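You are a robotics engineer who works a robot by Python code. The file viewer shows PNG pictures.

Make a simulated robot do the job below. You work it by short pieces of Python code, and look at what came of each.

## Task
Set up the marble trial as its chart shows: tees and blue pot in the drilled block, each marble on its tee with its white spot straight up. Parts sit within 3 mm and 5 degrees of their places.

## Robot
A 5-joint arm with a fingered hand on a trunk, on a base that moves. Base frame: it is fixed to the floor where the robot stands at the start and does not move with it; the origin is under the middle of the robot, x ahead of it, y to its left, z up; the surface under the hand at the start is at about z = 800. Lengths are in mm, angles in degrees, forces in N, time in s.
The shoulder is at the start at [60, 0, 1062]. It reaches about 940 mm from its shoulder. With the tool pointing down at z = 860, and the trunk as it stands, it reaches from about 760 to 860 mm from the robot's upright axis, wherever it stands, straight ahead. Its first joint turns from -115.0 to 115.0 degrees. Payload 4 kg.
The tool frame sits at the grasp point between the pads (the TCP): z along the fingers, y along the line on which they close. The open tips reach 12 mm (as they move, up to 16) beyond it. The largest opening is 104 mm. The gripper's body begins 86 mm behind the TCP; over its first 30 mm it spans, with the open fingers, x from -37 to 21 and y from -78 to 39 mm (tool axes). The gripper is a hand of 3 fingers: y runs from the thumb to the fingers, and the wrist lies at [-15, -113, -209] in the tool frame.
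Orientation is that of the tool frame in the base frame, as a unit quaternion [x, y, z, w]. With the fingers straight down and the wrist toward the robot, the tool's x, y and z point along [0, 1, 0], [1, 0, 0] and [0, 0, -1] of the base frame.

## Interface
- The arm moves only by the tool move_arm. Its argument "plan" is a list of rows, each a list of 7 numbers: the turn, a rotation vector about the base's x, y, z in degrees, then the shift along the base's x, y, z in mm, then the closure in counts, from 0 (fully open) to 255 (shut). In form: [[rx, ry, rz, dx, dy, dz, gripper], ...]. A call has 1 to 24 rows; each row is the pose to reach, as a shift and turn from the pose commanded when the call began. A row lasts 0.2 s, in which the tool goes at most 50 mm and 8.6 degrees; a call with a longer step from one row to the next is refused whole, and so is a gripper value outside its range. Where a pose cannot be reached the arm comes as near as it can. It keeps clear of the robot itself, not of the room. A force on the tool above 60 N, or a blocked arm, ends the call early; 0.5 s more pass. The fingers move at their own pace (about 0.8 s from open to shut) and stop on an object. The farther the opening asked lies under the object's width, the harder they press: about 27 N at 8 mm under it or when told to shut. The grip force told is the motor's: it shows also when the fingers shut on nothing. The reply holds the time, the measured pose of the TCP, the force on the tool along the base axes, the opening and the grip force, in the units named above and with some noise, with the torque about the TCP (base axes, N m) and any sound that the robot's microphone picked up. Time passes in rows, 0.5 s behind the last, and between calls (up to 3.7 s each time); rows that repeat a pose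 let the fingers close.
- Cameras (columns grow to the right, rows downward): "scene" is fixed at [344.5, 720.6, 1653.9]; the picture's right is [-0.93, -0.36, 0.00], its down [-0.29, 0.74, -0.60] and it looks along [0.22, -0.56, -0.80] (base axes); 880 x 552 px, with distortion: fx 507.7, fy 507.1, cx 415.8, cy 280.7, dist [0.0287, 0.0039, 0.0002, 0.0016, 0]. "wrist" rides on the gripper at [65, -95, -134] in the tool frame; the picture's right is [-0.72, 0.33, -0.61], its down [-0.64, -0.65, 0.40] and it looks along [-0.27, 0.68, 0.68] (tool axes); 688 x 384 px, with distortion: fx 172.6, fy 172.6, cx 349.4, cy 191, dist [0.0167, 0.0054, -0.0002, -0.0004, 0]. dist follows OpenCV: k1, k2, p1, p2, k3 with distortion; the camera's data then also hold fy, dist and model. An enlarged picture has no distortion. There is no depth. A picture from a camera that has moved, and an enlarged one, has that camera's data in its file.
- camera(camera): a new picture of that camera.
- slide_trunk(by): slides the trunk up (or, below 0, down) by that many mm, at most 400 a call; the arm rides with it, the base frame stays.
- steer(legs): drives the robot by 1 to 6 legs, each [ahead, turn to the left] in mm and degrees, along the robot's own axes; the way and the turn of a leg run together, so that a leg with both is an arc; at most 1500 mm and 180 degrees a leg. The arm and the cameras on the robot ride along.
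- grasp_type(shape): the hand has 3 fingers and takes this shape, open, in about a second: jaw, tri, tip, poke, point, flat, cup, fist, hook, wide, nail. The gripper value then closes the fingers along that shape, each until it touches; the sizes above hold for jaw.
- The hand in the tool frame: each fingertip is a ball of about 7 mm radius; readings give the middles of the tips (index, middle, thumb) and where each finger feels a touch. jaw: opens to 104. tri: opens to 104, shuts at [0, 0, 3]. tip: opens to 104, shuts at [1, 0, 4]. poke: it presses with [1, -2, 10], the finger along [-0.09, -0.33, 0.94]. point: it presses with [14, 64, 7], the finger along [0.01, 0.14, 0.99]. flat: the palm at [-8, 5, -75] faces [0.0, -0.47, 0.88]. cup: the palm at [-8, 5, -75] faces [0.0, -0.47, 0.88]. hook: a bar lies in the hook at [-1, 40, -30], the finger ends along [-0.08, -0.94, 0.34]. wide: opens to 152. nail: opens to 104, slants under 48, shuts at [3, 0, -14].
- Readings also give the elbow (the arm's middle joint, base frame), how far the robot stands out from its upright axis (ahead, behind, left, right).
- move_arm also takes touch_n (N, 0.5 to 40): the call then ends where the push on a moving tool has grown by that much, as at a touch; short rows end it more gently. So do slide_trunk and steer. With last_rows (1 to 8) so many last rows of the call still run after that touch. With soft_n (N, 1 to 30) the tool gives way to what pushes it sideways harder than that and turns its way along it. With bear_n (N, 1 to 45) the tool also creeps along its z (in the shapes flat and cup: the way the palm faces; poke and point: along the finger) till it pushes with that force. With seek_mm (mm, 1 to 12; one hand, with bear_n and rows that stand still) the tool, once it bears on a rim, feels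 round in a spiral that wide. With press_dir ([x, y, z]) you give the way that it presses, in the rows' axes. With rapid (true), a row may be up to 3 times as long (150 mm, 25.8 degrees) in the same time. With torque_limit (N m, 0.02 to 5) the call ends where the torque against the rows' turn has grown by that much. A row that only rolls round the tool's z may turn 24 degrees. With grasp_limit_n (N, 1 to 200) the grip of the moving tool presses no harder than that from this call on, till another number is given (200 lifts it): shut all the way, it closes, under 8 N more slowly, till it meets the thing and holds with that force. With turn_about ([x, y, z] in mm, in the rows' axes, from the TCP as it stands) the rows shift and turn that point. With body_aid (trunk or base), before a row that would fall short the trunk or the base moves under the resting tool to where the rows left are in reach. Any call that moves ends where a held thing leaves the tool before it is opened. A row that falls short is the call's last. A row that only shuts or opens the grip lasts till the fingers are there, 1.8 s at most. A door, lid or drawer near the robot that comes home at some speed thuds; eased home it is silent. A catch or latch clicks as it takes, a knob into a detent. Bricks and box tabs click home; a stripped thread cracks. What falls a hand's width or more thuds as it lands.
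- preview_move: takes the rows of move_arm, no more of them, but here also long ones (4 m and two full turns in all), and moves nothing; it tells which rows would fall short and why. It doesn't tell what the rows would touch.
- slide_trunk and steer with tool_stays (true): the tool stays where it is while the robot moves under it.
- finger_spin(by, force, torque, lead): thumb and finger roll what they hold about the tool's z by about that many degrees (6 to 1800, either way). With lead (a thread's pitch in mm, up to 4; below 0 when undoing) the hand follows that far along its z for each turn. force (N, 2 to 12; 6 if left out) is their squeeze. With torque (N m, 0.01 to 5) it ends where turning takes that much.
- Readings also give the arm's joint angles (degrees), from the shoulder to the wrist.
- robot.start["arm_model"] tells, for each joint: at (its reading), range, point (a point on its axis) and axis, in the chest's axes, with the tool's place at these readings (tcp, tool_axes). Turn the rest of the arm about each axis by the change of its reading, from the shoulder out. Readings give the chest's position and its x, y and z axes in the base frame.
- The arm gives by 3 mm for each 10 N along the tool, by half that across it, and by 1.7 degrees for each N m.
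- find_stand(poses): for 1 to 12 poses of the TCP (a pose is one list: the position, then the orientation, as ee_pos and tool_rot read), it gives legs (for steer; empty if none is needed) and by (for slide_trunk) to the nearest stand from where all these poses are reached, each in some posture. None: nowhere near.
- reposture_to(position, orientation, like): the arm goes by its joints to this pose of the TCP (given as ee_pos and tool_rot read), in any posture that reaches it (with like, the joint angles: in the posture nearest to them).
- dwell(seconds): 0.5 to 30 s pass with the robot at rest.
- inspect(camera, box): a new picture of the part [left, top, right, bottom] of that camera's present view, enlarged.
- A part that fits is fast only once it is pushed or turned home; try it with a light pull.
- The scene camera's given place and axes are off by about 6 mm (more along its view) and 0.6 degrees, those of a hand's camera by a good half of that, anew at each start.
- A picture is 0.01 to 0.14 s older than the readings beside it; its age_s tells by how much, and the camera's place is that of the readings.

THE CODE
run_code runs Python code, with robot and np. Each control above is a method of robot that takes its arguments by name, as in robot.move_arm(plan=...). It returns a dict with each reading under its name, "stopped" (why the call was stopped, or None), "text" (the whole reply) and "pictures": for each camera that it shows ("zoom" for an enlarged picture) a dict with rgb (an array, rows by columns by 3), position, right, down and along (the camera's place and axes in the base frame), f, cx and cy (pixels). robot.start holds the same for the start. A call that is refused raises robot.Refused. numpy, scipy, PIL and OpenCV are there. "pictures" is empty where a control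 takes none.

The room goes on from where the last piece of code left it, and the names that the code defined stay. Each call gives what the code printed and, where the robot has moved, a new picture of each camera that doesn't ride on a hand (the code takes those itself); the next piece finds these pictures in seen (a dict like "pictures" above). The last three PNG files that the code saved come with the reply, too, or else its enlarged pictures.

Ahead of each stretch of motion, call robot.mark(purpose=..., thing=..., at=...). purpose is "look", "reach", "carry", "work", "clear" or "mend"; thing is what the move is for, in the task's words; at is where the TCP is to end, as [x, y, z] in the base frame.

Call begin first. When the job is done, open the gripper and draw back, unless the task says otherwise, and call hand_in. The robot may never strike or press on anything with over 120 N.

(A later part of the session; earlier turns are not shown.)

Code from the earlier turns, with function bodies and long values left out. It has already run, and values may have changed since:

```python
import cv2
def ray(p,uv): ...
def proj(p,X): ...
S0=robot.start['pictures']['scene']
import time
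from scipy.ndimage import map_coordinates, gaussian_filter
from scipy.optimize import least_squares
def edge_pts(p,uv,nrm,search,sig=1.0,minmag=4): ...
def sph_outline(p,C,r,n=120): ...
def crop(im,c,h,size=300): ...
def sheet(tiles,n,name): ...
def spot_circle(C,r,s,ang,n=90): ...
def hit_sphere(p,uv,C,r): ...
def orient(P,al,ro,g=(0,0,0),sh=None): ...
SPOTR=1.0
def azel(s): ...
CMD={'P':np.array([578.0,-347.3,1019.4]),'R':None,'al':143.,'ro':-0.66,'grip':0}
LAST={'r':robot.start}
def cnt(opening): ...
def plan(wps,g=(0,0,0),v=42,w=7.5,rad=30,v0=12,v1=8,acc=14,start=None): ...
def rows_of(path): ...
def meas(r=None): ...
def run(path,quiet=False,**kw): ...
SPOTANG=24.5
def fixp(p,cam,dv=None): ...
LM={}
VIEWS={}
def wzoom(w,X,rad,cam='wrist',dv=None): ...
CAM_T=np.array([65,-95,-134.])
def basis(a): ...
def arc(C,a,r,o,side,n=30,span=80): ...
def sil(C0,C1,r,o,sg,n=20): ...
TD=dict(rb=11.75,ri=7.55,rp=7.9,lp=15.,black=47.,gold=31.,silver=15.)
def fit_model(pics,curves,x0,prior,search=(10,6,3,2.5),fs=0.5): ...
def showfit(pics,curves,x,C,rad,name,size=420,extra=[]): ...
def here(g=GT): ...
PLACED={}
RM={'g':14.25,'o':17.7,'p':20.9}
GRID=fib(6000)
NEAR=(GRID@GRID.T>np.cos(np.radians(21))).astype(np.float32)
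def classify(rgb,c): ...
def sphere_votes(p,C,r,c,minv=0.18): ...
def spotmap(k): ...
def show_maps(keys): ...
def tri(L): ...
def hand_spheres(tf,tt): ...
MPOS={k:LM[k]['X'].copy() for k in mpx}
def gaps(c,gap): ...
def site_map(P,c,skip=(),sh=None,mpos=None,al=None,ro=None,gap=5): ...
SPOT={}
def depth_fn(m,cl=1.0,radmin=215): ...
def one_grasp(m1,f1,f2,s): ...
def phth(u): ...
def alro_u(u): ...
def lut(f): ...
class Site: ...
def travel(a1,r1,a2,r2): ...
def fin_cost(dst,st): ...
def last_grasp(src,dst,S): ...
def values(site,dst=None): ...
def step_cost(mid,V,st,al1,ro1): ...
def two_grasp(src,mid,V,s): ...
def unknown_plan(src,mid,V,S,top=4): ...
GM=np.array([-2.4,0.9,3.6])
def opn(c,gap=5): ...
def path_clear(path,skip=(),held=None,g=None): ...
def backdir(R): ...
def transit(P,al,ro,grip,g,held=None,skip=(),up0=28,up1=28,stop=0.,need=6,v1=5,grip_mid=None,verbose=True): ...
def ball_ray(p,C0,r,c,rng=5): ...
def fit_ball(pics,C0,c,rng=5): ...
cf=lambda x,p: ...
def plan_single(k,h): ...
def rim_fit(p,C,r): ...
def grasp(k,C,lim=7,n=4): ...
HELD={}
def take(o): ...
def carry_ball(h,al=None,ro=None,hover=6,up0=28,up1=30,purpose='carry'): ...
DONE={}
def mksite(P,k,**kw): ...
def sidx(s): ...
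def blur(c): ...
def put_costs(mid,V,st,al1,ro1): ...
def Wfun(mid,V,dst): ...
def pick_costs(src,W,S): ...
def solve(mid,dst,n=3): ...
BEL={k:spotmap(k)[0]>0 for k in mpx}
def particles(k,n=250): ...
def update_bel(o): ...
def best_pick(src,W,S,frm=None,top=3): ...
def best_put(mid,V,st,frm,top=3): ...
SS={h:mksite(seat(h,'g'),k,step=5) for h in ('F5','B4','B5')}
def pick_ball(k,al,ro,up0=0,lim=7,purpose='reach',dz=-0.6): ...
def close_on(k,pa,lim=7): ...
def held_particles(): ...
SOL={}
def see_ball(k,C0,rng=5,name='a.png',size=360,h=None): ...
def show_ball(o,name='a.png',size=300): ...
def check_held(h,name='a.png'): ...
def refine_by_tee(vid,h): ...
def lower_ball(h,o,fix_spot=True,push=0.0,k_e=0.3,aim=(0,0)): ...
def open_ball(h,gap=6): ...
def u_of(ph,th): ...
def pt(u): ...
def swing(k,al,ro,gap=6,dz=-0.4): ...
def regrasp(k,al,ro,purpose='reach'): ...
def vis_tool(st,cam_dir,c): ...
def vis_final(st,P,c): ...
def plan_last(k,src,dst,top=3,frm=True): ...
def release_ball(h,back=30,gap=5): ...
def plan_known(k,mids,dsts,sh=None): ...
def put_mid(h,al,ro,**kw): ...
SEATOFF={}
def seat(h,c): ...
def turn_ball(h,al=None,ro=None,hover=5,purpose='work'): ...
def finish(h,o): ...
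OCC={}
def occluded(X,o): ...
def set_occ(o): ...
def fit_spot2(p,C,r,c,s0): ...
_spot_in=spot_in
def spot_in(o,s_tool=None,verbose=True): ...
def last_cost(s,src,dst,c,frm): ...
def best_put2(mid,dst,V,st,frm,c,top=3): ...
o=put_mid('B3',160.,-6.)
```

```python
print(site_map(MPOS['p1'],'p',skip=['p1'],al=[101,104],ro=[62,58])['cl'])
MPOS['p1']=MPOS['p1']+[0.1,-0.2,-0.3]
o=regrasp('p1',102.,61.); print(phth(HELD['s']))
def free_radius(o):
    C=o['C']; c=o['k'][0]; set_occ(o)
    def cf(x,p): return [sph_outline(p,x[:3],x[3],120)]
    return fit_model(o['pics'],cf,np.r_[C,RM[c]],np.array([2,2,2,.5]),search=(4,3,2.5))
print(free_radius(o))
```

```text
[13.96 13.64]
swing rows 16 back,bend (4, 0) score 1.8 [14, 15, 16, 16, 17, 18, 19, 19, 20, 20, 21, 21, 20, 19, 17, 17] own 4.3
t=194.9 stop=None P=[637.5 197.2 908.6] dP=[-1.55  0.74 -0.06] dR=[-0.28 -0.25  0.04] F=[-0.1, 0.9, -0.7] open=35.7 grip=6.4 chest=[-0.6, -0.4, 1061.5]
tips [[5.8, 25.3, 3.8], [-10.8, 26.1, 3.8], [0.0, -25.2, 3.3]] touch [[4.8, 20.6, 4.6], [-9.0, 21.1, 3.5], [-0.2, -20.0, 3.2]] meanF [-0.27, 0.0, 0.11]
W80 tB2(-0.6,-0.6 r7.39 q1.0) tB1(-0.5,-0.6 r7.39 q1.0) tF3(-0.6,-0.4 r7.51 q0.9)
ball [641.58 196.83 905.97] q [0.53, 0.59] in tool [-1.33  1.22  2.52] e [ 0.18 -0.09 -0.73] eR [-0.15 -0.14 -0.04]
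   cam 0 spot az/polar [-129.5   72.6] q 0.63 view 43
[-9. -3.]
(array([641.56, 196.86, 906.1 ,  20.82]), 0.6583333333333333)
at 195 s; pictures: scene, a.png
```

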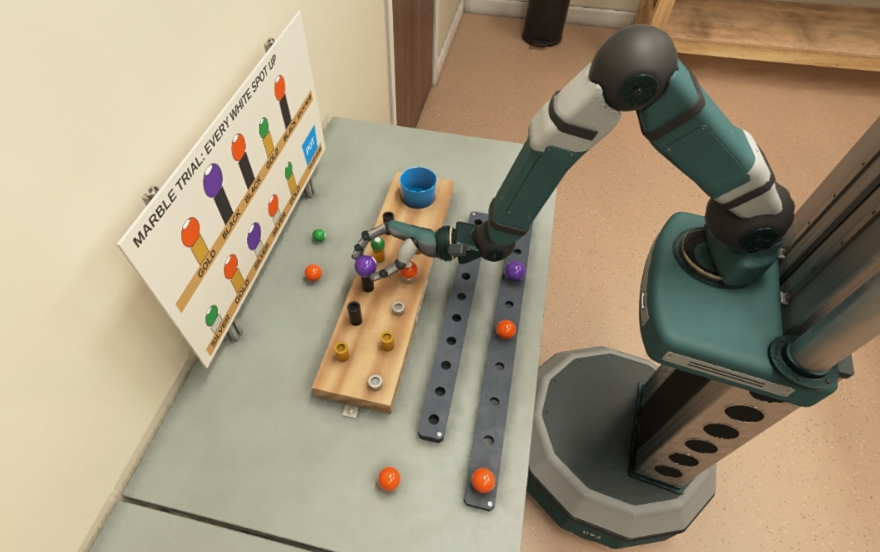

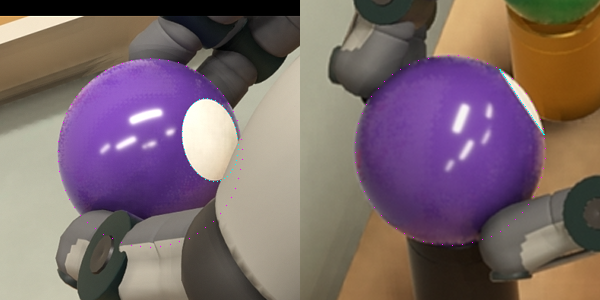

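```python
RM['p']=20.85
o=finish('F3',carry_ball('F3',up0=16,up1=34))
```

```text
place at F3 145.31461904096432 -15.67050472557632 [-9. -3.] clear [13.72] jm [35.27]
transit rows 17 extra 0 score 6.1 clear [5, 13, 15, 14, 13, 14, 16, 18, 22, 25, 27, 30, 34, 34, 30, 13, 5]
t=198.7 stop=None P=[563.7 227.7 882. ] dP=[-0.1  -0.49 -0.05] dR=[-0.18  0.09  0.07] F=[0.4, 0.2, 0.4] open=35.6 grip=7.1 chest=[-0.6, -0.3, 1061.5]
tips [[6.6, 25.4, 3.6], [-11.1, 25.2, 3.7], [1.0, -26.1, 3.0]] touch [[4.1, 20.6, 4.4], [-8.8, 20.3, 3.8], [-0.2, -20.0, 3.5]]
W81 g2(1.8,-0.6 r14.19 q0.7) tB1(0.6,0.1 r7.41 q1.0) tF1(0.5,0.0 r7.47 q1.0) tF2(0.6,0.1 r7.49 q1.0) tB5(1.1,-0.8 r7.16 q0.8)
ball [566.33 226.45 879.63] q [0.24, 0.46] in tool [-2.03  0.61  3.15] e [0.7  0.01 0.41] eR [-0.07  0.   -0.07]
   cam 0 spot az/polar [-177.3    0.7] q 0.61 view 43
   cam 1 spot az/polar [-151.6    1.8] q 0.72 view 35
off seat [ 0.65 -1.    5.93] spot [-155.8    1.4] predicted [86.3  0.1]
t=199.6 stop=None P=[563.2 229.2 876. ] dP=[-0.1   0.01  0.13] dR=[ 0.17 -0.2  -0.1 ] F=[-0.4, 0.2, 0.4] open=36.5 grip=7.4 chest=[-0.6, -0.4, 1061.6]
W82 g2(1.3,-1.5 r14.15 q0.7) tB1(0.2,-0.1 r7.42 q1.0) tF1(-0.1,-0.0 r7.49 q1.0) tF2(0.0,-0.3 r7.51 q1.0) tB5(0.6,-1.8 r7.17 q0.7)
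ball [565.6  227.28 873.52] q [0.3, 0.44] in tool [-2.28  0.68  3.04] e [ 0.32 -0.01  0.36] eR [ 0.16 -0.26 -0.17]
   cam 0 spot az/polar [-37.2   1.7] q 0.63 view 44
   cam 1 spot az/polar [-83.3   1.4] q 0.69 view 36
off seat [-0.08 -0.18 -0.18] spot [-62.6   1.4] predicted [-139.5    0.3]
clear [11.5 11.5 13.  16.8 22.7]
t=201.7 stop=None P=[563.9 231.  905.4] dP=[-0.36 -0.99 -0.32] dR=[ 0.27 -0.25 -0.32] F=[0.9, 0.5, 0.1] open=50.0 grip=0.0 chest=[-0.6, -0.3, 1061.5]
W83 g2(0.6,-0.6 r14.12 q0.6) tB1(0.0,-0.6 r7.43 q1.0) tF1(0.0,-0.6 r7.47 q1.0) tF2(0.0,-0.6 r7.49 q1.0) tB5(-0.2,-0.1 r7.26 q1.0)
ball [565.88 226.94 872.99] q [0.69, 0.52] in tool [ 0.31  1.12 33.54] e [-0.08 -0.49  0.48] eR [ 0.3  -0.35 -0.35]
   cam 0 spot az/polar [-24.5   2.6] q 0.97 view 39
   cam 1 spot az/polar [-67.7   2.3] q 0.97 view 37
RESULT p1 F3 off seat [ 0.2  -0.52 -0.71] spot [-45.3   2.3]
at 202 s; pictures: scene, a.png
```

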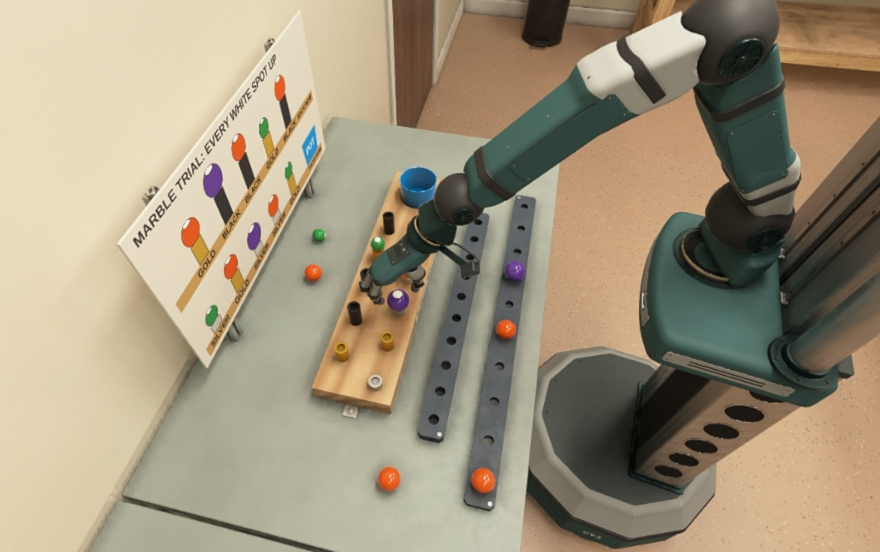

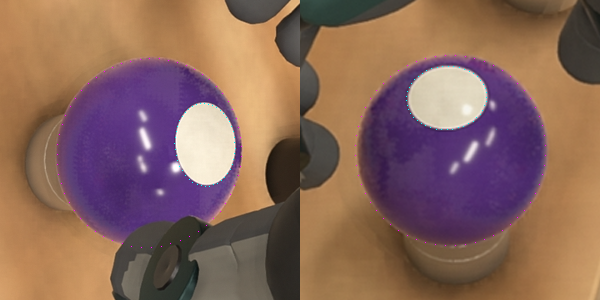

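```python
def own_center(p,C,c):
    r=RM[c]; o=p['position']; e1,e2,a=basis(C-o); x=np.zeros(3); rgb=np.asarray(p['rgb']); H,W=rgb.shape[:2]
    def at(U): return rgb[np.clip(np.round(U[:,1]).astype(int),0,H-1),np.clip(np.round(U[:,0]).astype(int),0,W-1)]
    for s in (4.5,3,2.5):
        Cc=C+x[0]*e1+x[1]*e2; X=sph_outline(p,Cc,r+x[2],200); uv=proj(p,X); n=proj(p,sph_outline(p,Cc,r+x[2]+.1,200))-uv; n/=np.linalg.norm(n,axis=1)[:,None]
        E,ok=edge_pts(p,uv,n,s); ok&=(classify(at(E-4*n),c)[0]|classify(at(E-8*n),c)[0])&~classify(at(E+3*n),c)[0]&~occluded(X,o)
        if ok.sum()<30: return C,r,0
        D=ray(p,E[ok]); f=lambda y:np.r_[(np.linalg.norm(np.cross(D,C+y[0]*e1+y[1]*e2-o),axis=1)-r-y[2])/0.12,y[:2]/0.4,y[2]/0.04]
        x=least_squares(f,x,loss='cauchy').x
    return C+x[0]*e1+x[1]*e2,r+x[2],float((abs(f(x)[:-3])<2).sum()/200)
def spot_in(o,s_tool=None,verbose=True):
    set_occ(o); c=o['k'][0]; est=[]
    for i,p in enumerate(o['pics']):
        C,r,qc=own_center(p,o['C'],c)
        v=p['position']-C; v/=np.linalg.norm(v); starts=[]
        if s_tool is not None: starts.append(o['R']@s_tool)
        b,wh=sphere_votes(p,C,r,c,0.1); wh&=~occluded(C+GRID*r,p['position'])
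        if b.sum()<100: continue
        sc=NEAR@wh.astype(np.float32)-1.5*(NEAR@b.astype(np.float32))
        if s_tool is not None: sc[GRID@(o['R']@s_tool)<np.cos(np.radians(30))]=-99
        for t in range(6):
            j=sc.argmax()
            if sc[j]<8: break
            starts.append(GRID[j]); sc[GRID@GRID[j]>np.cos(np.radians(18))]=-99
        best=None
        for s0 in starts:
            if s0@v<-0.2: continue
            s,a,q=fit_spot2(p,C,r,c,s0)
            if s_tool is not None and s@(o['R']@s_tool)<np.cos(np.radians(30)): continue
            if best is None or q>best[1]: best=(s,q)
        if best and best[1]>0.2:
            s,q=best; est.append((s,q**3*(max(v@s,0)+.15)**2*(0.15+qc),q))
            if verbose: print('   cam',i,'spot az/polar',azel(s),'q %.2f view %.0f'%(q,np.degrees(np.arccos(v@s))),'outline %.2f shift %.2f r %.2f'%(qc,np.linalg.norm(C-o['C']),r))
    if not est: return None
    top=max(est,key=lambda e:e[1]); est=[e for e in est if e[0]@top[0]>np.cos(np.radians(10))]
    m=sum(a*b for a,b,q in est); m/=np.linalg.norm(m); o['s']=m; o['sq']=max(e[2] for e in est); return m
print(azel(spot_in(o,o['R'][2])))
def verify(hs=None,name='c.png'):
    Sx=fixp(S0,'scene'); P,R=meas(); tiles=[]
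    for h,k in DONE.items():
        if hs is not None and h not in hs: continue
        c=k[0]; C0=seat(h,c); p=wzoom(Sx,C0,RM[c]+10,cam='scene')
        try: C,q=fit_ball([p],C0,c,3)
        except Exception: print(h,'hidden'); continue
        oo=dict(C=C,P=P,R=R,pics=[p],k=k); s=spot_in(oo,R[2],verbose=False); print(h,k,'off',np.round(C-C0,1),'outline',q,'spot',None if s is None else (azel(s),round(oo['sq'],2)))
        t=showfit([p],lambda x,p:[],None,C-[0,0,8],RM[c]+16,None,200,extra=[spot_circle(C,RM[c],[0,0,1.],SPOTANG,40)])[0]; cv2.putText(t,h,(3,15),0,0.5,(255,255,255),1); tiles.append(t)
    if name: sheet(tiles,5,name)
verify()
src=plan_known('g2',['F1','B1','B2','B3','F2'],['F1'])
```

```text
cam 0 spot az/polar [-29.    2.9] q 0.96 view 40 outline 0.71 shift 0.10 r 20.83
   cam 1 spot az/polar [-49.5   4. ] q 0.97 view 39 outline 0.86 shift 0.37 r 20.52
[-41.9   3.5]
F4 o2 off [-0.4  0.1 -0.1] outline [0.12] spot None
F5 hidden
B4 g1 off [ 0.  -0.  -0.4] outline [0.76] spot (array([-151.1,    1.7]), 0.82)
F3 p1 off [  3.4  -8.6 -13.3] outline [0.82] spot (array([-49.4,   4.1]), 0.97)
via F1 to F1
   pick 136.0 18.0 [12.  5.] cost 412 d 9
   pick 136.0 30.0 [20.  3.] cost 417 d 10
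   put 158.0 -2.0 [ -1. -15.] cost 397 d 8 spot then [-107.4   66.7]
via B1 to F1
   pick 136.0 18.0 [12.  5.] cost 412 d 9
   pick 136.0 26.0 [18.  4.] cost 417 d 9
   put 148.0 -14.0 [-7. -6.] cost 399 d 12 spot then [-106.1   71.1]
via B2 to F1
   pick 136.0 18.0 [12.  5.] cost 412 d 9
   pick 136.0 26.0 [18.  4.] cost 412 d 9
   put 158.0 -2.0 [ -1. -15.] cost 396 d 8 spot then [-119.8   66.7]
via B3 to F1
   pick 136.0 18.0 [12.  5.] cost 417 d 9
   pick 136.0 14.0 [10.  6.] cost 418 d 8
   put 148.0 -10.0 [-5. -5.] cost 399 d 14 spot then [-122.6   72.5]
via F2 to F1
   pick 136.0 18.0 [12.  5.] cost 412 d 9
   pick 136.0 26.0 [18.  4.] cost 417 d 9
   put 158.0 -2.0 [ -1. -15.] cost 397 d 8 spot then [-114.1   66.7]
at 202 s; pictures: c.png
```

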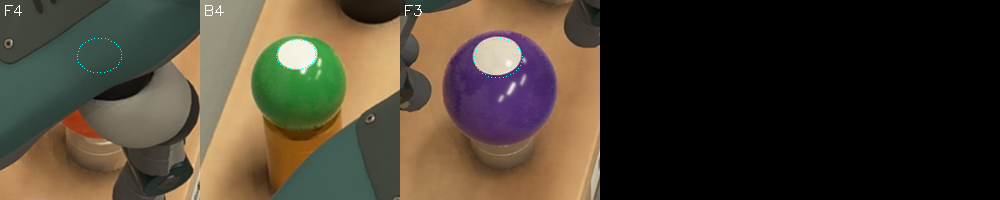

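```python
def spot_normal(p,C,r,s,c):
    """tilt of the spot's rim from its ellipse alone"""
    o=p['position']; g=np.radians(SPOTANG); M=C+s*r*np.cos(g); e1,e2,_=basis(M-o); b1,b2,_=basis(s+[1e-4,0,0]); t=np.linspace(0,2*np.pi,180,endpoint=False)
    def curve(x):
        n=s+x[2]*b1+x[3]*b2; n/=np.linalg.norm(n); f1=np.cross(b2,n); f1/=np.linalg.norm(f1); f2=np.cross(n,f1)
        return M+x[0]*e1+x[1]*e2+(r*np.sin(g)+x[4])*(np.cos(t)[:,None]*f1+np.sin(t)[:,None]*f2),n
    x=np.zeros(5); im=gaussian_filter(np.asarray(p['rgb'],float),(0.7,0.7,0))
    for it in range(3):
        X,_=curve(x); uv=proj(p,X); tg=np.roll(uv,-1,0)-np.roll(uv,1,0); n=np.c_[tg[:,1],-tg[:,0]]; n/=np.linalg.norm(n,axis=1)[:,None]; n*=np.sign(((uv-uv.mean(0))*n).sum(1))[:,None]
        ts=np.arange(-3.5,3.51,.25); Pp=uv[:,None]+n[:,None]*ts[None,:,None]; ch={'g':0,'o':2,'p':1}[c]
        val=map_coordinates(im[...,ch],[Pp[...,1],Pp[...,0]],order=1); a=val[:,:3].mean(1); b=val[:,-3:].mean(1)
        fr=np.clip((val-b[:,None])/(a-b+1e-6)[:,None],0,1); off=fr.sum(1)*.25-3.625; E=uv+n*off[:,None]; ok=(a-b>45)&~occluded(X,o)&(a-b>0.75*np.median(a-b))
        f=lambda y:((proj(p,curve(y)[0])-E)*n).sum(1)[ok]
        so=least_squares(f,x,loss='cauchy',f_scale=0.25,x_scale=[1,1,.1,.1,1]); x=so.x
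    X,nn=curve(x); return nn,X.mean(0),ok.mean(),float(np.std(f(x))),r*np.sin(g)+x[4]
def fine(o,reps=2):
    set_occ(o); c=o['k'][0]; L=[]
    for i,p in enumerate(o['pics']):
        n,M,fr,sd,rr=spot_normal(p,o['C'],RM[c],o['s'],c); print('   ellipse cam',i,azel(n),'used %.2f sd %.2f r %.2f'%(fr,sd,rr)); L.append((p,proj(p,M)[0]))
    if len(L)==2: M=tri(L); print('   spot centre - ball centre',M-o['C'],azel(M-o['C']),'spot centre',M)
fine(o); print(o['C'],seat('F3','p'))
t=[crop(np.asarray(p['rgb']),proj(p,o['C'])[0],np.ptp(proj(p,sph_outline(p,o['C'],24)),axis=0).max()/2,600) for p in o['pics']]; sheet(t,2,'a.png')
```

```text
ellipse cam 0 [-39.6   2.2] used 0.96 sd 0.08 r 8.65
   ellipse cam 1 [-37.3   2.1] used 0.97 sd 0.10 r 8.61
   spot centre - ball centre [ 0.1  -0.22 19.7 ] [-66.7   0.7] spot centre [565.97 226.72 892.69]
[565.88 226.94 872.99] [565.68 227.46 873.7 ]
at 202 s; pictures: a.png
```

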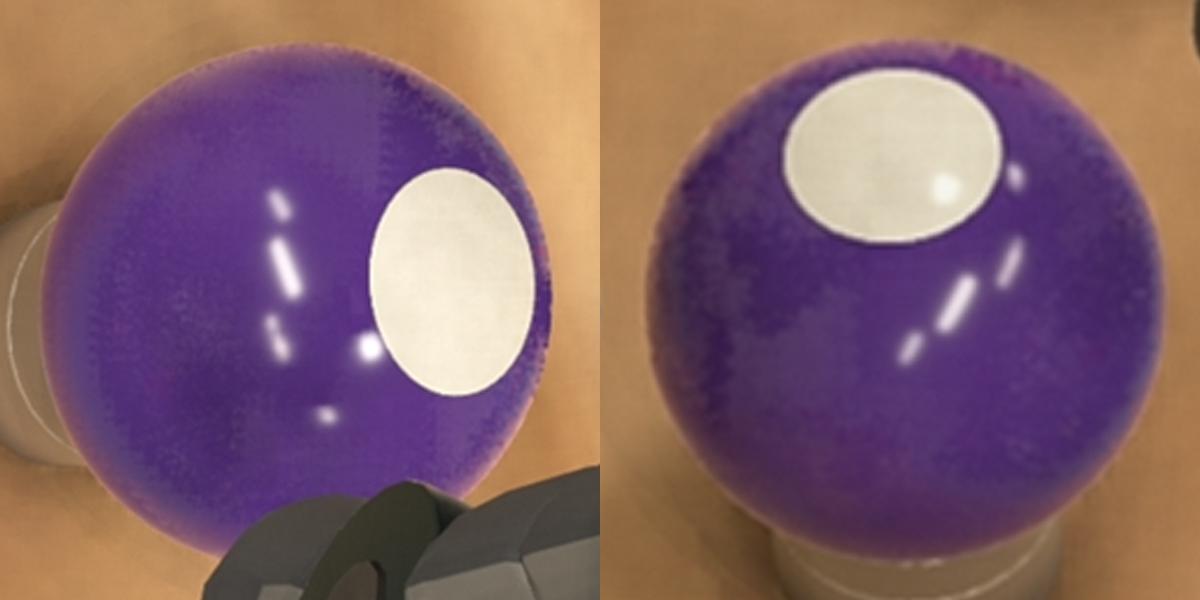

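```python
_spot_in2=spot_in
def spot_in(o,s_tool=None,verbose=True):
    s=_spot_in2(o,s_tool,False)
    if s is None: return None
    c=o['k'][0]; est=[(s,1/(1.3 if o['sq']>0.55 else 2.5)**2)]; txt='rim fit %s q %.2f'%(azel(s),o['sq'])
    for i,p in enumerate(o['pics']):
        v=p['position']-o['C']; v/=np.linalg.norm(v); va=np.degrees(np.arccos(v@s))
        if not 12<va<66: continue
        try: n,M,fr,sd,rr=spot_normal(p,o['C'],RM[c],s,c)
        except Exception: continue
        if fr>0.7 and sd<0.25 and n@s>np.cos(np.radians(5)):
            sg=0.25/np.sin(np.radians(va))*(1 if i==0 else 1.5)*(1 if fr>0.88 else 2.5)*18/RM[c]; est.append((n,1/sg**2)); txt+=' | ellipse cam%d %s used %.2f view %.0f'%(i,azel(n),fr,va)
    m=sum(a*b for a,b in est); m/=np.linalg.norm(m); o['s']=m
    if verbose: print('   ',txt)
    return m
SPOT['p1']=spot_in(o,o['R'][2])
o=pick_ball('g2',136.,20.,dz=-1.2)
if o is not None:
    for mid in ('F1','B2','B1'): print(mid); res=best_put2(SS[mid],SS['F1'],SOL[mid,'F1'][0],HELD['s'],(CMD['al'],CMD['ro']),'g',2)
```

```text
rim fit [-41.9   3.5] q 0.97 | ellipse cam0 [-39.6   2.2] used 0.96 view 40 | ellipse cam1 [-37.3   2.1] used 0.97 view 38
site clear [4.62]
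transit rows 12 extra 12 score 4.3 clear [12, 11, 10, 12, 20, 18, 32, 38, 21, 11, 9, 4]
own [50.9, 26.0, 11.2, 4.3, 3.6]
t=206.0 stop=None P=[808.4  90.5 815.4] dP=[-0.21 -0.67 -1.86] dR=[-0.11 -0.18  0.26] F=[0.4, -0.1, 0.1] open=21.5 grip=6.9 chest=[-0.6, -0.4, 1061.5]
tips [[6.0, 15.6, 4.2], [-10.8, 16.8, 3.8], [0.3, -20.6, 3.1]] touch [[3.7, 11.7, 3.1], [-8.4, 11.7, 3.2], [0.2, -14.5, 1.3]] meanF [0.05, 0.05, 0.48]
W84 o1(-0.4,-0.4 r17.70 q1.0)
ball [808.66  89.2  814.12] q [0.56, 0.65] in tool [-1.96 -0.29  1.83] e [ 0.41 -0.54 -0.89] eR [-0.27 -0.11  0.12]
F1
   put 154.0 -2.0 [ -1. -11.] d 12 spot [-106.8   69.5] grip [59. 15.] d 11 final [-10.  -1.] d 16 cost 96
   put 158.0 -2.0 [ -1. -15.] d 8 spot [-105.8   66.3] grip [53. 15.] d 13 final [-12.  -2.] d 15 cost 98
B2
   put 154.0 -2.0 [ -1. -11.] d 12 spot [-119.3   69.5] grip [59. 15.] d 13 final [-10.  -1.] d 16 cost 96
   put 158.0 -2.0 [ -1. -15.] d 8 spot [-118.3   66.3] grip [53. 15.] d 13 final [-12.  -2.] d 15 cost 98
B1
   put 158.0 -2.0 [ -1. -15.] d 8 spot [-111.9   66.3] grip [53. 15.] d 12 final [-12.  -2.] d 15 cost 97
   put 154.0 -2.0 [ -1. -11.] d 12 spot [-112.9   69.5] grip [56. 13.] d 9 final [-13.  -3.] d 14 cost 99
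at 206 s; pictures: scene, a.png
```

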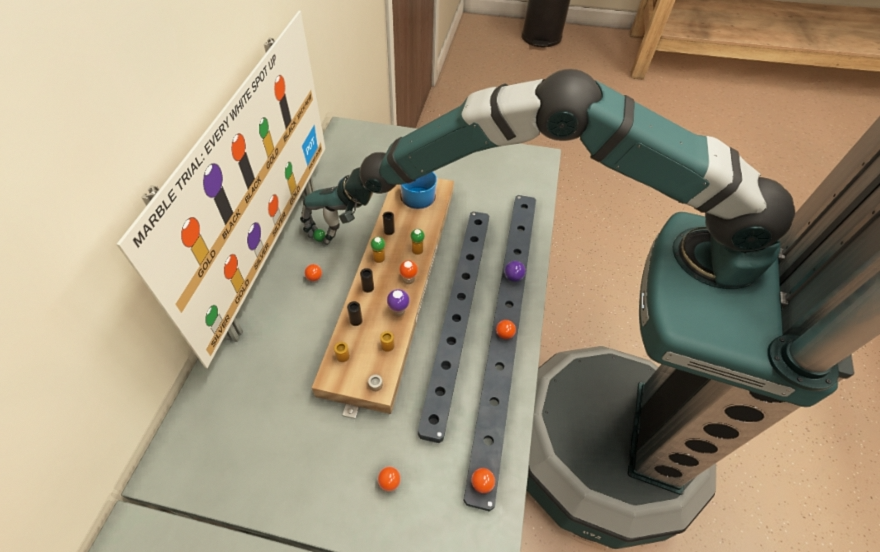

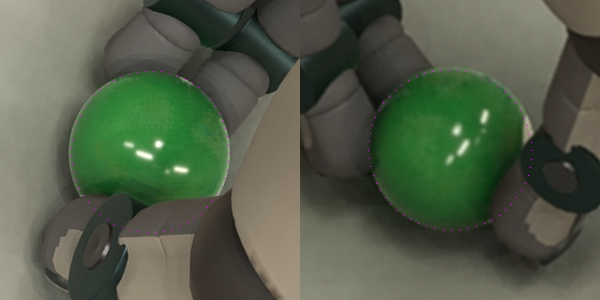

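```python
o=put_mid('F1',155.,-2.)
al,ro,c_=plan_last('g2',SS['F1'],SS['F1']); print(site_map(MPOS['g2'],'g',skip=['g2'],al=al,ro=ro)['cl'])
```

```text
place at F1 155.0 -2.0 [ -1. -12.] clear [4.21] jm [59.2]
transit rows 15 extra 25 score 5.4 clear [6, 14, 21, 33, 49, 46, 27, 26, 11, 11, 28, 25, 27, 12, 5]
t=209.4 stop=None P=[544.5 386.4 874.4] dP=[-0.17  1.7   0.27] dR=[-0.2  -0.06  0.28] F=[0.6, 0.0, -0.7] open=21.6 grip=6.9 chest=[-0.5, -0.1, 1061.5]
tips [[6.0, 15.6, 4.2], [-10.1, 15.7, 4.2], [0.3, -20.6, 3.1]] touch [[4.1, 11.9, 2.8], [-9.3, 11.7, 3.0], [0.5, -15.5, 1.7]]
W85 o1(-1.1,0.1 r17.63 q0.7) o5(0.1,-1.5 r17.63 q1.0) tB2(-1.0,-0.0 r7.32 q1.0) tF2(-0.4,-0.3 r7.42 q1.0) tB3(-1.0,0.6 r7.23 q1.0)
ball [544.87 383.57 872.1 ] q [0.56, 0.49] in tool [-1.43 -0.74  1.59] e [ 0.1   0.66 -0.66] eR [-0.13 -0.1   0.14]
off seat [-0.53  0.83  5.67] spot None predicted [-106.5   68.6]
t=210.2 stop=None P=[543.8 384.8 868.5] dP=[-1.32  0.76  1.06] dR=[-0.1  -0.12  0.24] F=[0.6, 1.2, 0.7] open=21.6 grip=6.5 chest=[-0.7, -0.3, 1061.6]
W86 o1(-2.2,1.0 r17.58 q0.7) o5(0.4,-1.5 r17.63 q1.0) tB2(-1.5,0.4 r7.26 q1.0) tF2(-0.4,-0.1 r7.39 q1.0) tB3(-1.8,1.6 r7.17 q1.0)
ball [545.27 382.31 866.66] q [0.54, 0.49] in tool [-1.31 -0.8   1.33] e [ 0.14 -0.04  0.33] eR [-0.07 -0.14  0.15]
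off seat [-0.13 -0.43  0.23] spot None predicted [-106.6   68.7]
t=211.3 stop=None P=[543.9 384.6 868.4] dP=[-1.22  0.56  0.96] dR=[-0.1  -0.12  0.24] F=[-0.3, 0.0, 0.1] open=37.4 grip=0.0 chest=[-0.7, -0.3, 1061.5]
W87 o1(-2.3,1.2 r17.58 q0.7) o5(0.4,-1.4 r17.63 q1.0) tB2(-1.6,0.5 r7.25 q1.0) tF2(-0.5,0.0 r7.39 q1.0) tB3(-1.9,1.7 r7.15 q1.0)
ball [545.51 382.14 865.77] q [0.54, 0.51] in tool [-1.36 -0.52  2.12] e [ 0.26 -0.22  0.28] eR [-0.08 -0.14  0.15]
    rim fit [-107.2   71.1] q 0.38
open g2 F1 off seat [ 0.11 -0.6  -0.66] spot [-107.2   71.1] predicted [-106.6   68.7]
   grip 104.0 58.0 [59. 15.] d 11 -> place [-11.  -2.] d 15 cost 83 vis [0.8 0. ]
   grip 104.0 54.0 [56. 18.] d 11 -> place [-14.  -2.] d 14 cost 89 vis [0.8 0. ]
   grip 108.0 58.0 [56. 13.] d 12 -> place [-14.  -3.] d 13 cost 94 vis [0.8 0. ]
[5.11]
at 211 s; pictures: scene, a.png, b.png
```

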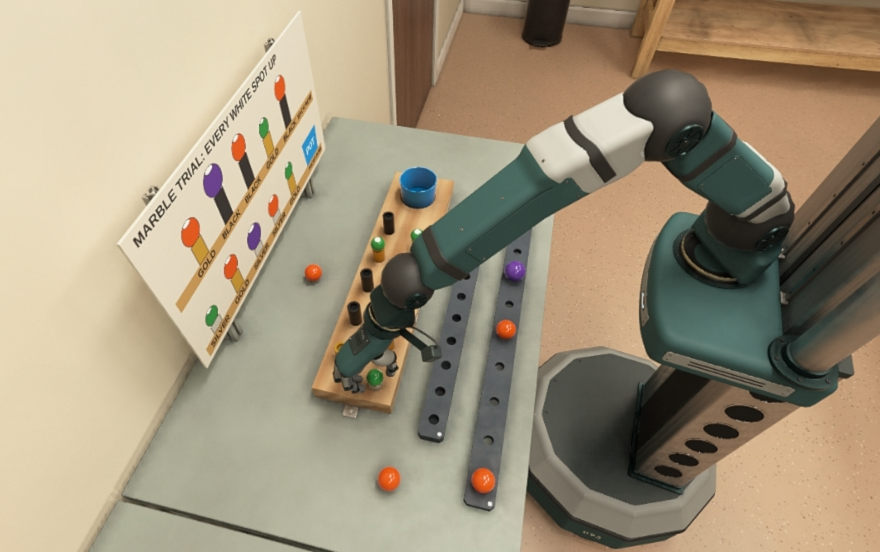

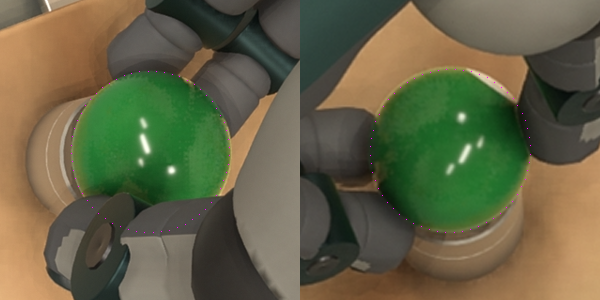

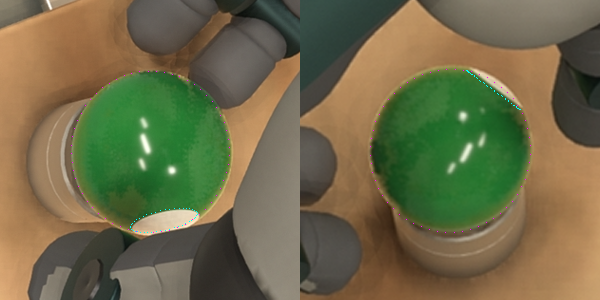

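```python
k='g2'; A_=np.array([104,102,100,99,98.]); R_=np.array([58,61,63,66,68.]); m=site_map(MPOS[k],'g',skip=[k],al=A_,ro=R_)
for i in range(5): st=m['R'][i].T@SPOT[k]; print(A_[i],R_[i],phth(m['u'][i]),m['cl'][i].round(1),m['jm'][i].round(),phth(st),np.round(vis_final(st,MPOS[k],'g'),1))
i=[j for j in range(5) if m['cl'][j]>3.5][-1]; i=min(i,3)
SEATOFF['F1']=np.array([0.05,-0.4,-0.3]); MPOS[k]=seat('F1','g')
o=regrasp(k,A_[i],R_[i])
o=finish('F1',turn_ball('F1'))
```

```text
104.0 58.0 [59. 15.] 5.1 26.0 [-11.  -2.] [0.8 0. ]
102.0 61.0 [62. 15.] 5.3 26.0 [-8. -0.] [0.8 0.2]
100.0 63.0 [65. 15.] 5.2 27.0 [-6.  1.] [0.8 0.6]
99.0 66.0 [68. 13.] 3.7 27.0 [-3.  1.] [0.9 1. ]
98.0 68.0 [70. 12.] 0.6 27.0 [-1.  2.] [0.9 1. ]
swing rows 16 back,bend (4, 0) score 0.6 [8, 8, 9, 10, 10, 11, 11, 11, 11, 11, 11, 11, 11, 10, 6, 3] own 3.1
t=216.6 stop=None P=[542.1 379.9 869.2] dP=[-0.93 -0.49  0.19] dR=[-0.1   0.08 -0.04] F=[0.5, 0.2, 2.2] open=23.0 grip=6.0 chest=[-0.7, -0.4, 1061.5]
tips [[6.1, 18.3, 3.9], [-10.8, 16.7, 3.9], [0.3, -19.6, 3.5]] touch [[4.6, 12.9, 3.3], [-8.1, 12.4, 3.4], [-0.7, -14.8, 1.6]] meanF [0.65, 0.27, 1.22]
W88 o1(-1.4,1.4 r17.47 q0.8) o5(-0.4,-0.3 r17.60 q1.0)
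ball [543.39 382.67 866.84] q [0.53, 0.46] in tool [-0.64  0.14  2.1 ] e [-0.49  0.74 -0.86] eR [-0.03  0.17 -0.06]
    rim fit [-108.    69.8] q 0.80 | ellipse cam0 [-108.6   69.6] used 0.79 view 41
turn at F1 142.5060806221733 -2.329943671818234 [-1.  0.] clear [7.13] jm [46.71]
turn rows 15 (8, 0) score 0.7 [2, 5, 6, 7, 7, 7, 7, 7, 7, 6, 6, 5, 4, 4, 3]
t=220.1 stop=None P=[544.6 384.  874.2] dP=[-0.3   1.22  0.99] dR=[-0.09 -0.09  0.2 ] F=[0.6, -0.1, 0.1] open=22.9 grip=6.9 chest=[-0.7, -0.3, 1061.5]
W89 o1(-1.8,0.3 r17.50 q0.7) o5(-1.4,-0.1 r17.72 q1.0) tB2(-1.6,0.2 r7.27 q1.0) tF2(-1.3,0.0 r7.44 q1.0) tB3(-1.8,0.6 r7.24 q0.9)
ball [545.61 382.48 871.61] q [0.53, 0.59] in tool [-0.78  0.29  2.68] e [-0.05  0.17  1.06] eR [-0.11 -0.02  0.03]
    rim fit [-42.2   1.6] q 0.91 | ellipse cam0 [-72.    0.8] used 0.92 view 42 | ellipse cam1 [-86.6   0.7] used 0.99 view 28
off seat [0.16 0.14 5.48] spot [-68.8   0.8] predicted [99.7  0.1]
t=220.8 stop=None P=[545.1 382.4 867.7] dP=[ 0.52 -0.28 -0.2 ] dR=[-0.06  0.05 -0.05] F=[-0.7, 0.4, 1.3] open=22.8 grip=7.0 chest=[-0.7, -0.4, 1061.6]
W90 o1(-1.7,0.1 r17.45 q0.7) o5(-0.6,-0.7 r17.63 q1.0) tB2(-2.1,0.5 r7.24 q1.0) tF2(-1.4,0.4 r7.41 q1.0) tB3(-2.3,1.1 r7.12 q0.8)
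ball [546.19 382.33 866.24] q [0.58, 0.47] in tool [-0.76  0.33  2.53] e [0.8  0.09 0.83] eR [ 0.08 -0.06 -0.27]
    rim fit [-77.7   1.5] q 0.93 | ellipse cam0 [-155.1    0.4] used 0.92 view 42 | ellipse cam1 [169.8   0.5] used 0.97 view 28
off seat [ 0.73 -0.01  0.11] spot [-141.     0.4] predicted [-101.9    0.2]
CHECK seat
at 221 s; pictures: scene, a.png
```

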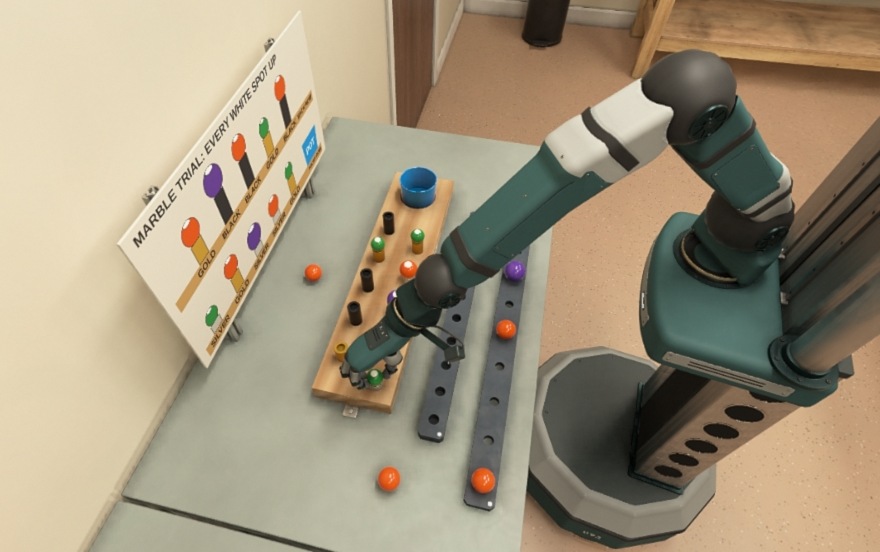

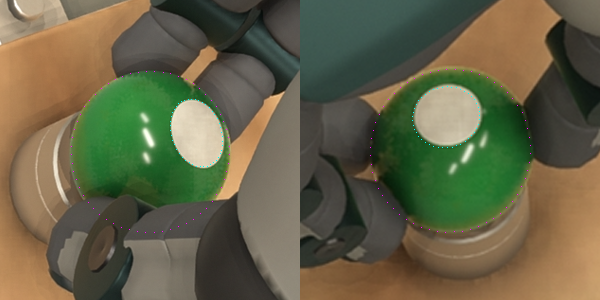

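```python
def tee_now(h,o,name='b.png'):
    T=LM['t'+h]['X']; ht=TD[PLACED[h]]; v=VIEWS[o['vid']]; w=fixp(v['w'],'wrist',v['dv']); Sx=fixp(S0,'scene')
    pics=[wzoom(w,T-[0,0,ht/2],ht/2+18,dv=v['dv']),wzoom(Sx,T-[0,0,ht/2],20,cam='scene')]
    def cf(x,p):
        oo=p['position']; a=np.array([x[2],x[3],100.]); a/=np.linalg.norm(a); B=np.array([T[0]+x[0],T[1]+x[1],T[2]+0.3-ht]); Tt=B+a*ht
        return [sil(B+a,Tt-a,11.95,oo,1),sil(B+a,Tt-a,11.95,oo,-1),arc(B+a*.3,a,11.85,oo,'near',30,80)]
    x,q=fit_model(pics,cf,np.zeros(4),np.array([.7,.7,.3,.3]),search=(6,4,2.5)); top=T[:2]+x[:2]+x[2:]/100*ht
    print('tee top moved',top-T[:2],'q %.2f'%q,'ball - tee',o['C'][:2]-top); showfit(pics,cf,x,T-[0,0,ht/2-6],ht/2+18,name,300); return top
top=tee_now('F1',o)
```

```text
tee top moved [-0.17 -0.6 ] q 0.55 ball - tee [0.96 0.19]
at 221 s; pictures: b.png
```

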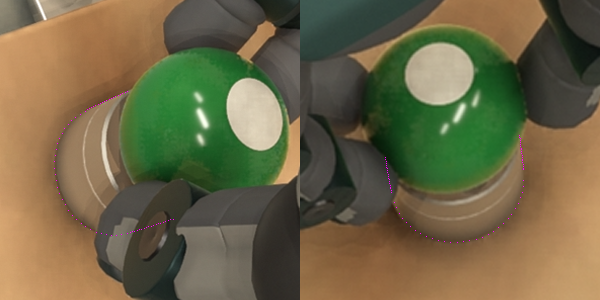

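```python
def nudge(h,d):
    g=HELD['g']; c=here(g); r=run(plan([(c+d,CMD['al'],CMD['ro'],255)],g=g,v=3,w=1.5,v0=3,v1=1.5)); return check_held(h)
o=nudge('F1',np.array([-0.9,-0.1,-0.1]))
if np.linalg.norm(o['d'][:2])<0.55 and azel(o['s'])[1]<2.2: o=release_ball('F1')
```

```text
t=221.3 stop=None P=[544.4 383.3 868.4] dP=[0.72 0.72 0.6 ] dR=[-0.06  0.05 -0.1 ] F=[1.1, 0.5, 0.7] open=22.8 grip=7.2 chest=[-0.6, -0.3, 1061.5]
W91 o1(-0.5,-0.7 r17.49 q0.7) o5(-0.5,-1.9 r17.61 q1.0) tB2(-1.3,-0.4 r7.26 q1.0) tF2(-0.8,-0.6 r7.41 q1.0) tB3(-1.2,0.0 r7.16 q0.8)
ball [545.22 381.9  866.16] q [0.57, 0.47] in tool [-0.87  0.46  2.48] e [ 0.57 -0.25  0.8 ] eR [ 0.08 -0.04 -0.28]
    rim fit [-31.9   0.6] q 0.94 | ellipse cam0 [172.7   0.4] used 0.93 view 42 | ellipse cam1 [145.2   0.6] used 0.96 view 27
off seat [-0.23 -0.45  0.03] spot [170.1   0.3] predicted [-97.9   0.2]
clear [ 9.   9.  11.2 18.5 29.2]
t=223.4 stop=None P=[541.7 384.5 898.3] dP=[-1.61  1.67  0.51] dR=[ 0.24  0.16 -0.13] F=[0.1, 0.2, 0.4] open=36.8 grip=0.0 chest=[-0.8, -0.4, 1061.5]
W92 o1(0.5,-0.2 r17.53 q0.8) o5(0.5,-0.1 r17.71 q1.0) tB2(0.4,-0.1 r7.34 q1.0) tF2(0.4,-0.0 r7.45 q1.0) tB3(0.2,0.1 r7.28 q1.0)
ball [545.57 381.91 866.24] q [0.69, 0.48] in tool [-1.87  1.73 32.68] e [-1.15  0.18  1.03] eR [ 0.2   0.01 -0.29]
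    rim fit [-22.2   1.5] q 0.99 | ellipse cam0 [-22.6   0.8] used 0.98 view 38 | ellipse cam1 [2.1 0.9] used 0.96 view 28
RESULT g2 F1 off seat [ 0.12 -0.43  0.11] spot [-18.2   0.9]
at 223 s; pictures: scene, a.png
```

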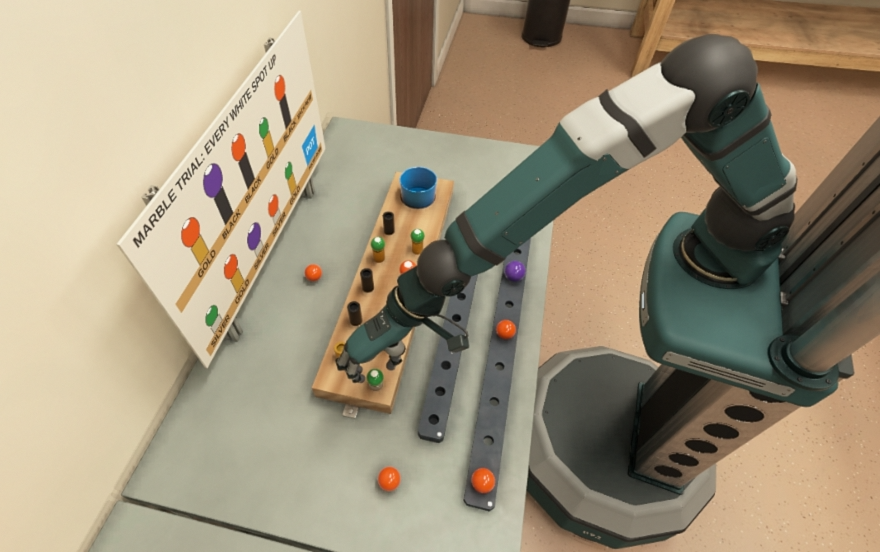

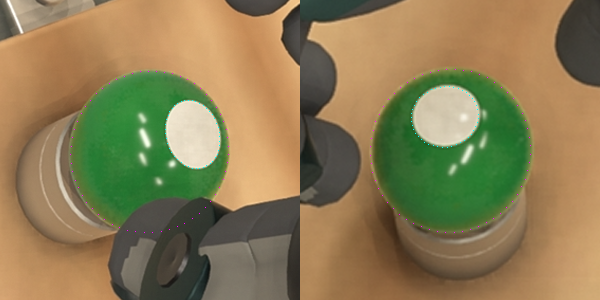

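```python
rest=['o1','o3','o4','o5','p2']
for k in rest: BEL[k]=spotmap(k)[0]>0
show_maps(rest)
src=plan_known('o5',['F2','B1','B2'],['F2','B1'])
print('o4'); src=plan_known('o4',['F2','B1','B2'],['F2','B1'])
```

```text
o1 views 53 cand 1181 [  1.1 137.6] polar range [ 76. 179.]
o3 views 8 cand 1884 [-84.2 169.4] polar range [ 95. 179.]
o4 views 3 cand 1948 [ 74.7 177.3] polar range [ 97. 179.]
o5 views 24 cand 1441 [ 64.1 156.4] polar range [ 94. 179.]
p2 views 6 cand 2335 [-91.4 153.4] polar range [ 75. 179.]
via F2 to F2
   pick 144.0 -2.0 [-1. -1.] cost 573 d 17
   pick 136.0 -10.0 [-7.  7.] cost 575 d 9
via B2 to F2
   pick 140.0 -6.0 [-4.  3.] cost 546 d 13
   pick 136.0 -2.0 [-1.  7.] cost 546 d 9
via B1 to B1
   pick 144.0 -2.0 [-1. -1.] cost 576 d 17
   pick 136.0 -2.0 [-1.  7.] cost 576 d 9
via B2 to B1
   pick 136.0 -2.0 [-1.  7.] cost 547 d 9
   pick 140.0 -6.0 [-4.  3.] cost 547 d 13
o4
via F2 to F2
   pick 98.0 66.0 [69. 14.] cost 529 d 4
   pick 104.0 66.0 [64. 10.] cost 529 d 8
via B2 to F2
   pick 110.0 -70.0 [-62.   3.] cost 518 d 3
   pick 140.0 -2.0 [-1.  3.] cost 520 d 10
via B1 to B1
   pick 104.0 66.0 [64. 10.] cost 529 d 8
   pick 98.0 66.0 [69. 14.] cost 532 d 4
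via B2 to B1
   pick 110.0 -70.0 [-62.   3.] cost 516 d 3
   pick 104.0 66.0 [64. 10.] cost 521 d 8
at 223 s; pictures: a.png
```

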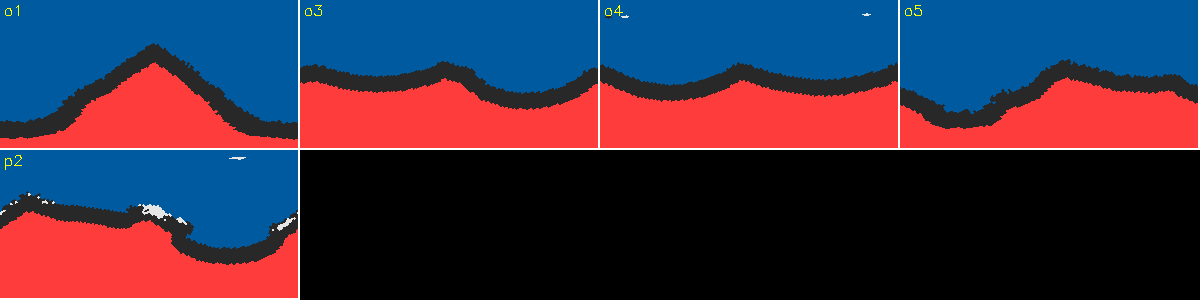

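```python
def seen_mask(st,camdir,c):
    S=hand_spheres(*gaps(c,0))[:-4]; ctr=S[:,:3]-GM; rad=S[:,3]-np.where(S[:,3]>20,5,2); r=RM[c]
    v=camdir/np.linalg.norm(camdir); ang=np.arccos(np.clip(st@v,-1,1)); e=v-st*(st@v)[:,None]; e/=np.linalg.norm(e,axis=1)[:,None]+1e-9
    m=np.minimum(ang,np.radians(14))[:,None]; X=(st*np.cos(m)+e*np.sin(m))*r
    D=camdir-X; Ln=np.linalg.norm(D,axis=1); D/=Ln[:,None]; rel=ctr[None]-X[:,None]; t=np.clip((rel*D[:,None]).sum(-1),0,Ln[:,None])
    return ((D*X).sum(1)/r>0.2)&~(np.linalg.norm(rel-D[:,None]*t[...,None],axis=-1)<rad).any(1)
def hover_eval(mid,V,st,frm,c,nh=45):
    base=np.minimum(put_costs(mid,V,st,None,None),1500); Sp=fixp(S0,'scene')['position']; out=[]
    H=np.argsort((base+0.5*travel(frm[0],frm[1],mid.al,mid.ro)).mean(0)); key=np.round(np.c_[mid.al[H]/12,mid.ro[H]/16]).astype(int); _,ii=np.unique(key,axis=0,return_index=True); H=H[np.sort(ii)][:nh]
    for j in H:
        sm=seen_mask(st,mid.R[j].T@(Sp-mid.m['P']),c); tr=travel(mid.al[j],mid.ro[j],mid.al,mid.ro); cc=base+0.5*tr+25*(tr>3)
        tot=cc[sm].min(1).sum()+(cc[~sm].sum(0).min() if (~sm).any() else 0)
        out.append((tot/len(st)+0.5*travel(frm[0],frm[1],mid.al[j],mid.ro[j]),j,sm.mean()))
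    out.sort(); return out
def info_pick(k,src,mid,V,W,top=4):
    S=particles(k,160); c=k[0]; key=np.round(np.c_[src.al/9,src.ro/14]).astype(int); order=np.argsort(src.pen); _,ii=np.unique(key[order],axis=0,return_index=True); out=[]
    for a in order[ii]:
        st=S@src.R[a]; sw=seen_mask(st,CAM_T-GM,c); frm=(src.al[a],src.ro[a]); j=sidx(st[sw])
        c1=(np.minimum(W['c'][j],1500)+0.5*travel(*frm,W['al'][j],W['ro'][j])).sum(); h=hover_eval(mid,V,st[~sw],frm,c,25)[0]
        out.append(((c1+h[0]*(~sw).sum())/len(S)+src.pen[a]+0.4*travel(*frm,CMD['al'],CMD['ro']),a,sw.mean(),h))
    out.sort(key=lambda e:e[0])
    for t,a,f,h in out[:top]: print('   pick',src.al[a],src.ro[a],phth(src.u[a]),'d %.0f cost %.0f seen %.2f'%(src.d[a],t,f),'then hover',mid.al[h[1]],mid.ro[h[1]],phth(mid.u[h[1]]),'seen %.2f'%h[2])
    return float(src.al[out[0][1]]),float(src.ro[out[0][1]])
t0=time.time()
for k in ('o5','o4'):
    src=mksite(MPOS[k],k,step=5); print(k)
    for mid,dst in (('B2','F2'),('B1','B1')): print(' ',mid,dst); info_pick(k,src,SS[mid],*SOL[mid,dst],top=3)
print(time.time()-t0)
```

```text
o5
  B2 F2
   pick 120.0 -54.0 [-45.   6.] d 7 cost 640 seen 0.18 then hover 98.0 78.0 [76.  5.] seen 0.65
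   pick 124.0 -54.0 [-42.   3.] d 10 cost 641 seen 0.16 then hover 98.0 78.0 [76.  5.] seen 0.63
   pick 120.0 -66.0 [-52.  -1.] d 4 cost 646 seen 0.19 then hover 98.0 78.0 [76.  5.] seen 0.69
  B1 B1
   pick 120.0 -54.0 [-45.   6.] d 7 cost 662 seen 0.18 then hover 104.0 58.0 [59. 15.] seen 0.56
   pick 124.0 -54.0 [-42.   3.] d 10 cost 665 seen 0.16 then hover 104.0 58.0 [59. 15.] seen 0.54
   pick 120.0 -66.0 [-52.  -1.] d 4 cost 665 seen 0.19 then hover 104.0 58.0 [59. 15.] seen 0.57
o4
  B2 F2
   pick 110.0 -70.0 [-62.   3.] d 3 cost 524 seen 0.48 then hover 98.0 78.0 [76.  5.] seen 0.93
   pick 116.0 -66.0 [-55.   2.] d 3 cost 549 seen 0.44 then hover 96.0 78.0 [78.  6.] seen 0.88
   pick 120.0 -58.0 [-47.   4.] d 5 cost 565 seen 0.41 then hover 98.0 78.0 [76.  5.] seen 0.80
  B1 B1
   pick 110.0 -70.0 [-62.   3.] d 3 cost 541 seen 0.48 then hover 104.0 58.0 [59. 15.] seen 0.78
   pick 116.0 -66.0 [-55.   2.] d 3 cost 567 seen 0.44 then hover 104.0 58.0 [59. 15.] seen 0.73
   pick 120.0 -58.0 [-47.   4.] d 5 cost 583 seen 0.41 then hover 104.0 58.0 [59. 15.] seen 0.65
9.763973951339722
at 223 s; pictures: none, as the robot has not moved
```

```python
k='o4'; m=site_map(MPOS[k],'o',skip=[k],al=[110,111,112,113,114],ro=[-70,-68,-66,-66,-64]); print(m['cl'],m['jm'],m['rad'])
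pa=transit(MPOS[k],111.,-67.,cnt(opn('o')),GM,skip=[k],up0=0,up1=36,v1=3); pv=robot.preview_move(plan=rows_of(pa))['text']; print(pv)
if pv.startswith('every row'): o=pick_ball(k,111.,-67.)
```

```text
[1.76 2.19 2.61 2.4  2.81] [14.25 14.33 14.43 14.56 14.73] [321.76 324.04 326.41 328.43 330.96]
transit rows 15 extra 0 score 3.8 clear [13, 11, 14, 27, 46, 47, 44, 41, 41, 44, 40, 38, 29, 11, 3]
every row is in reach
fingertips at the last pose, as now bent (base frame): [[316.0, 488.0, 822.0], [325.0, 490.0, 836.0], [337.0, 440.0, 823.0]]
site clear [2.5]
transit rows 15 extra 0 score 3.2 clear [13, 11, 14, 27, 46, 47, 43, 40, 40, 44, 40, 38, 28, 10, 2]
own [12.9, 9.6, 9.6, 3.8, 3.7]
t=228.2 stop=None P=[325.  462.8 826.7] dP=[-0.04 -1.51 -0.04] dR=[-0.25  0.14 -0.11] F=[0.1, 0.9, -0.1] open=30.4 grip=5.0 chest=[-0.7, -0.3, 1061.5]
tips [[6.4, 18.9, 4.9], [-10.9, 21.5, 3.6], [0.5, -23.8, 3.3]] touch [[4.1, 15.1, 2.5], [-10.6, 16.0, 2.9], [-1.7, -18.2, 3.3]] meanF [-0.24, 0.5, 0.29]
W93 
ball [329.3  465.57 830.15] q [0.22, 0.88] in tool [-3.83 -1.08  1.97] e [0.41 1.15 1.2 ] eR [-0.11  0.16  0.  ]
belief o4 1082 mean [ 37.4 147.5] conc 0.78
at 228 s; pictures: scene, a.png
```

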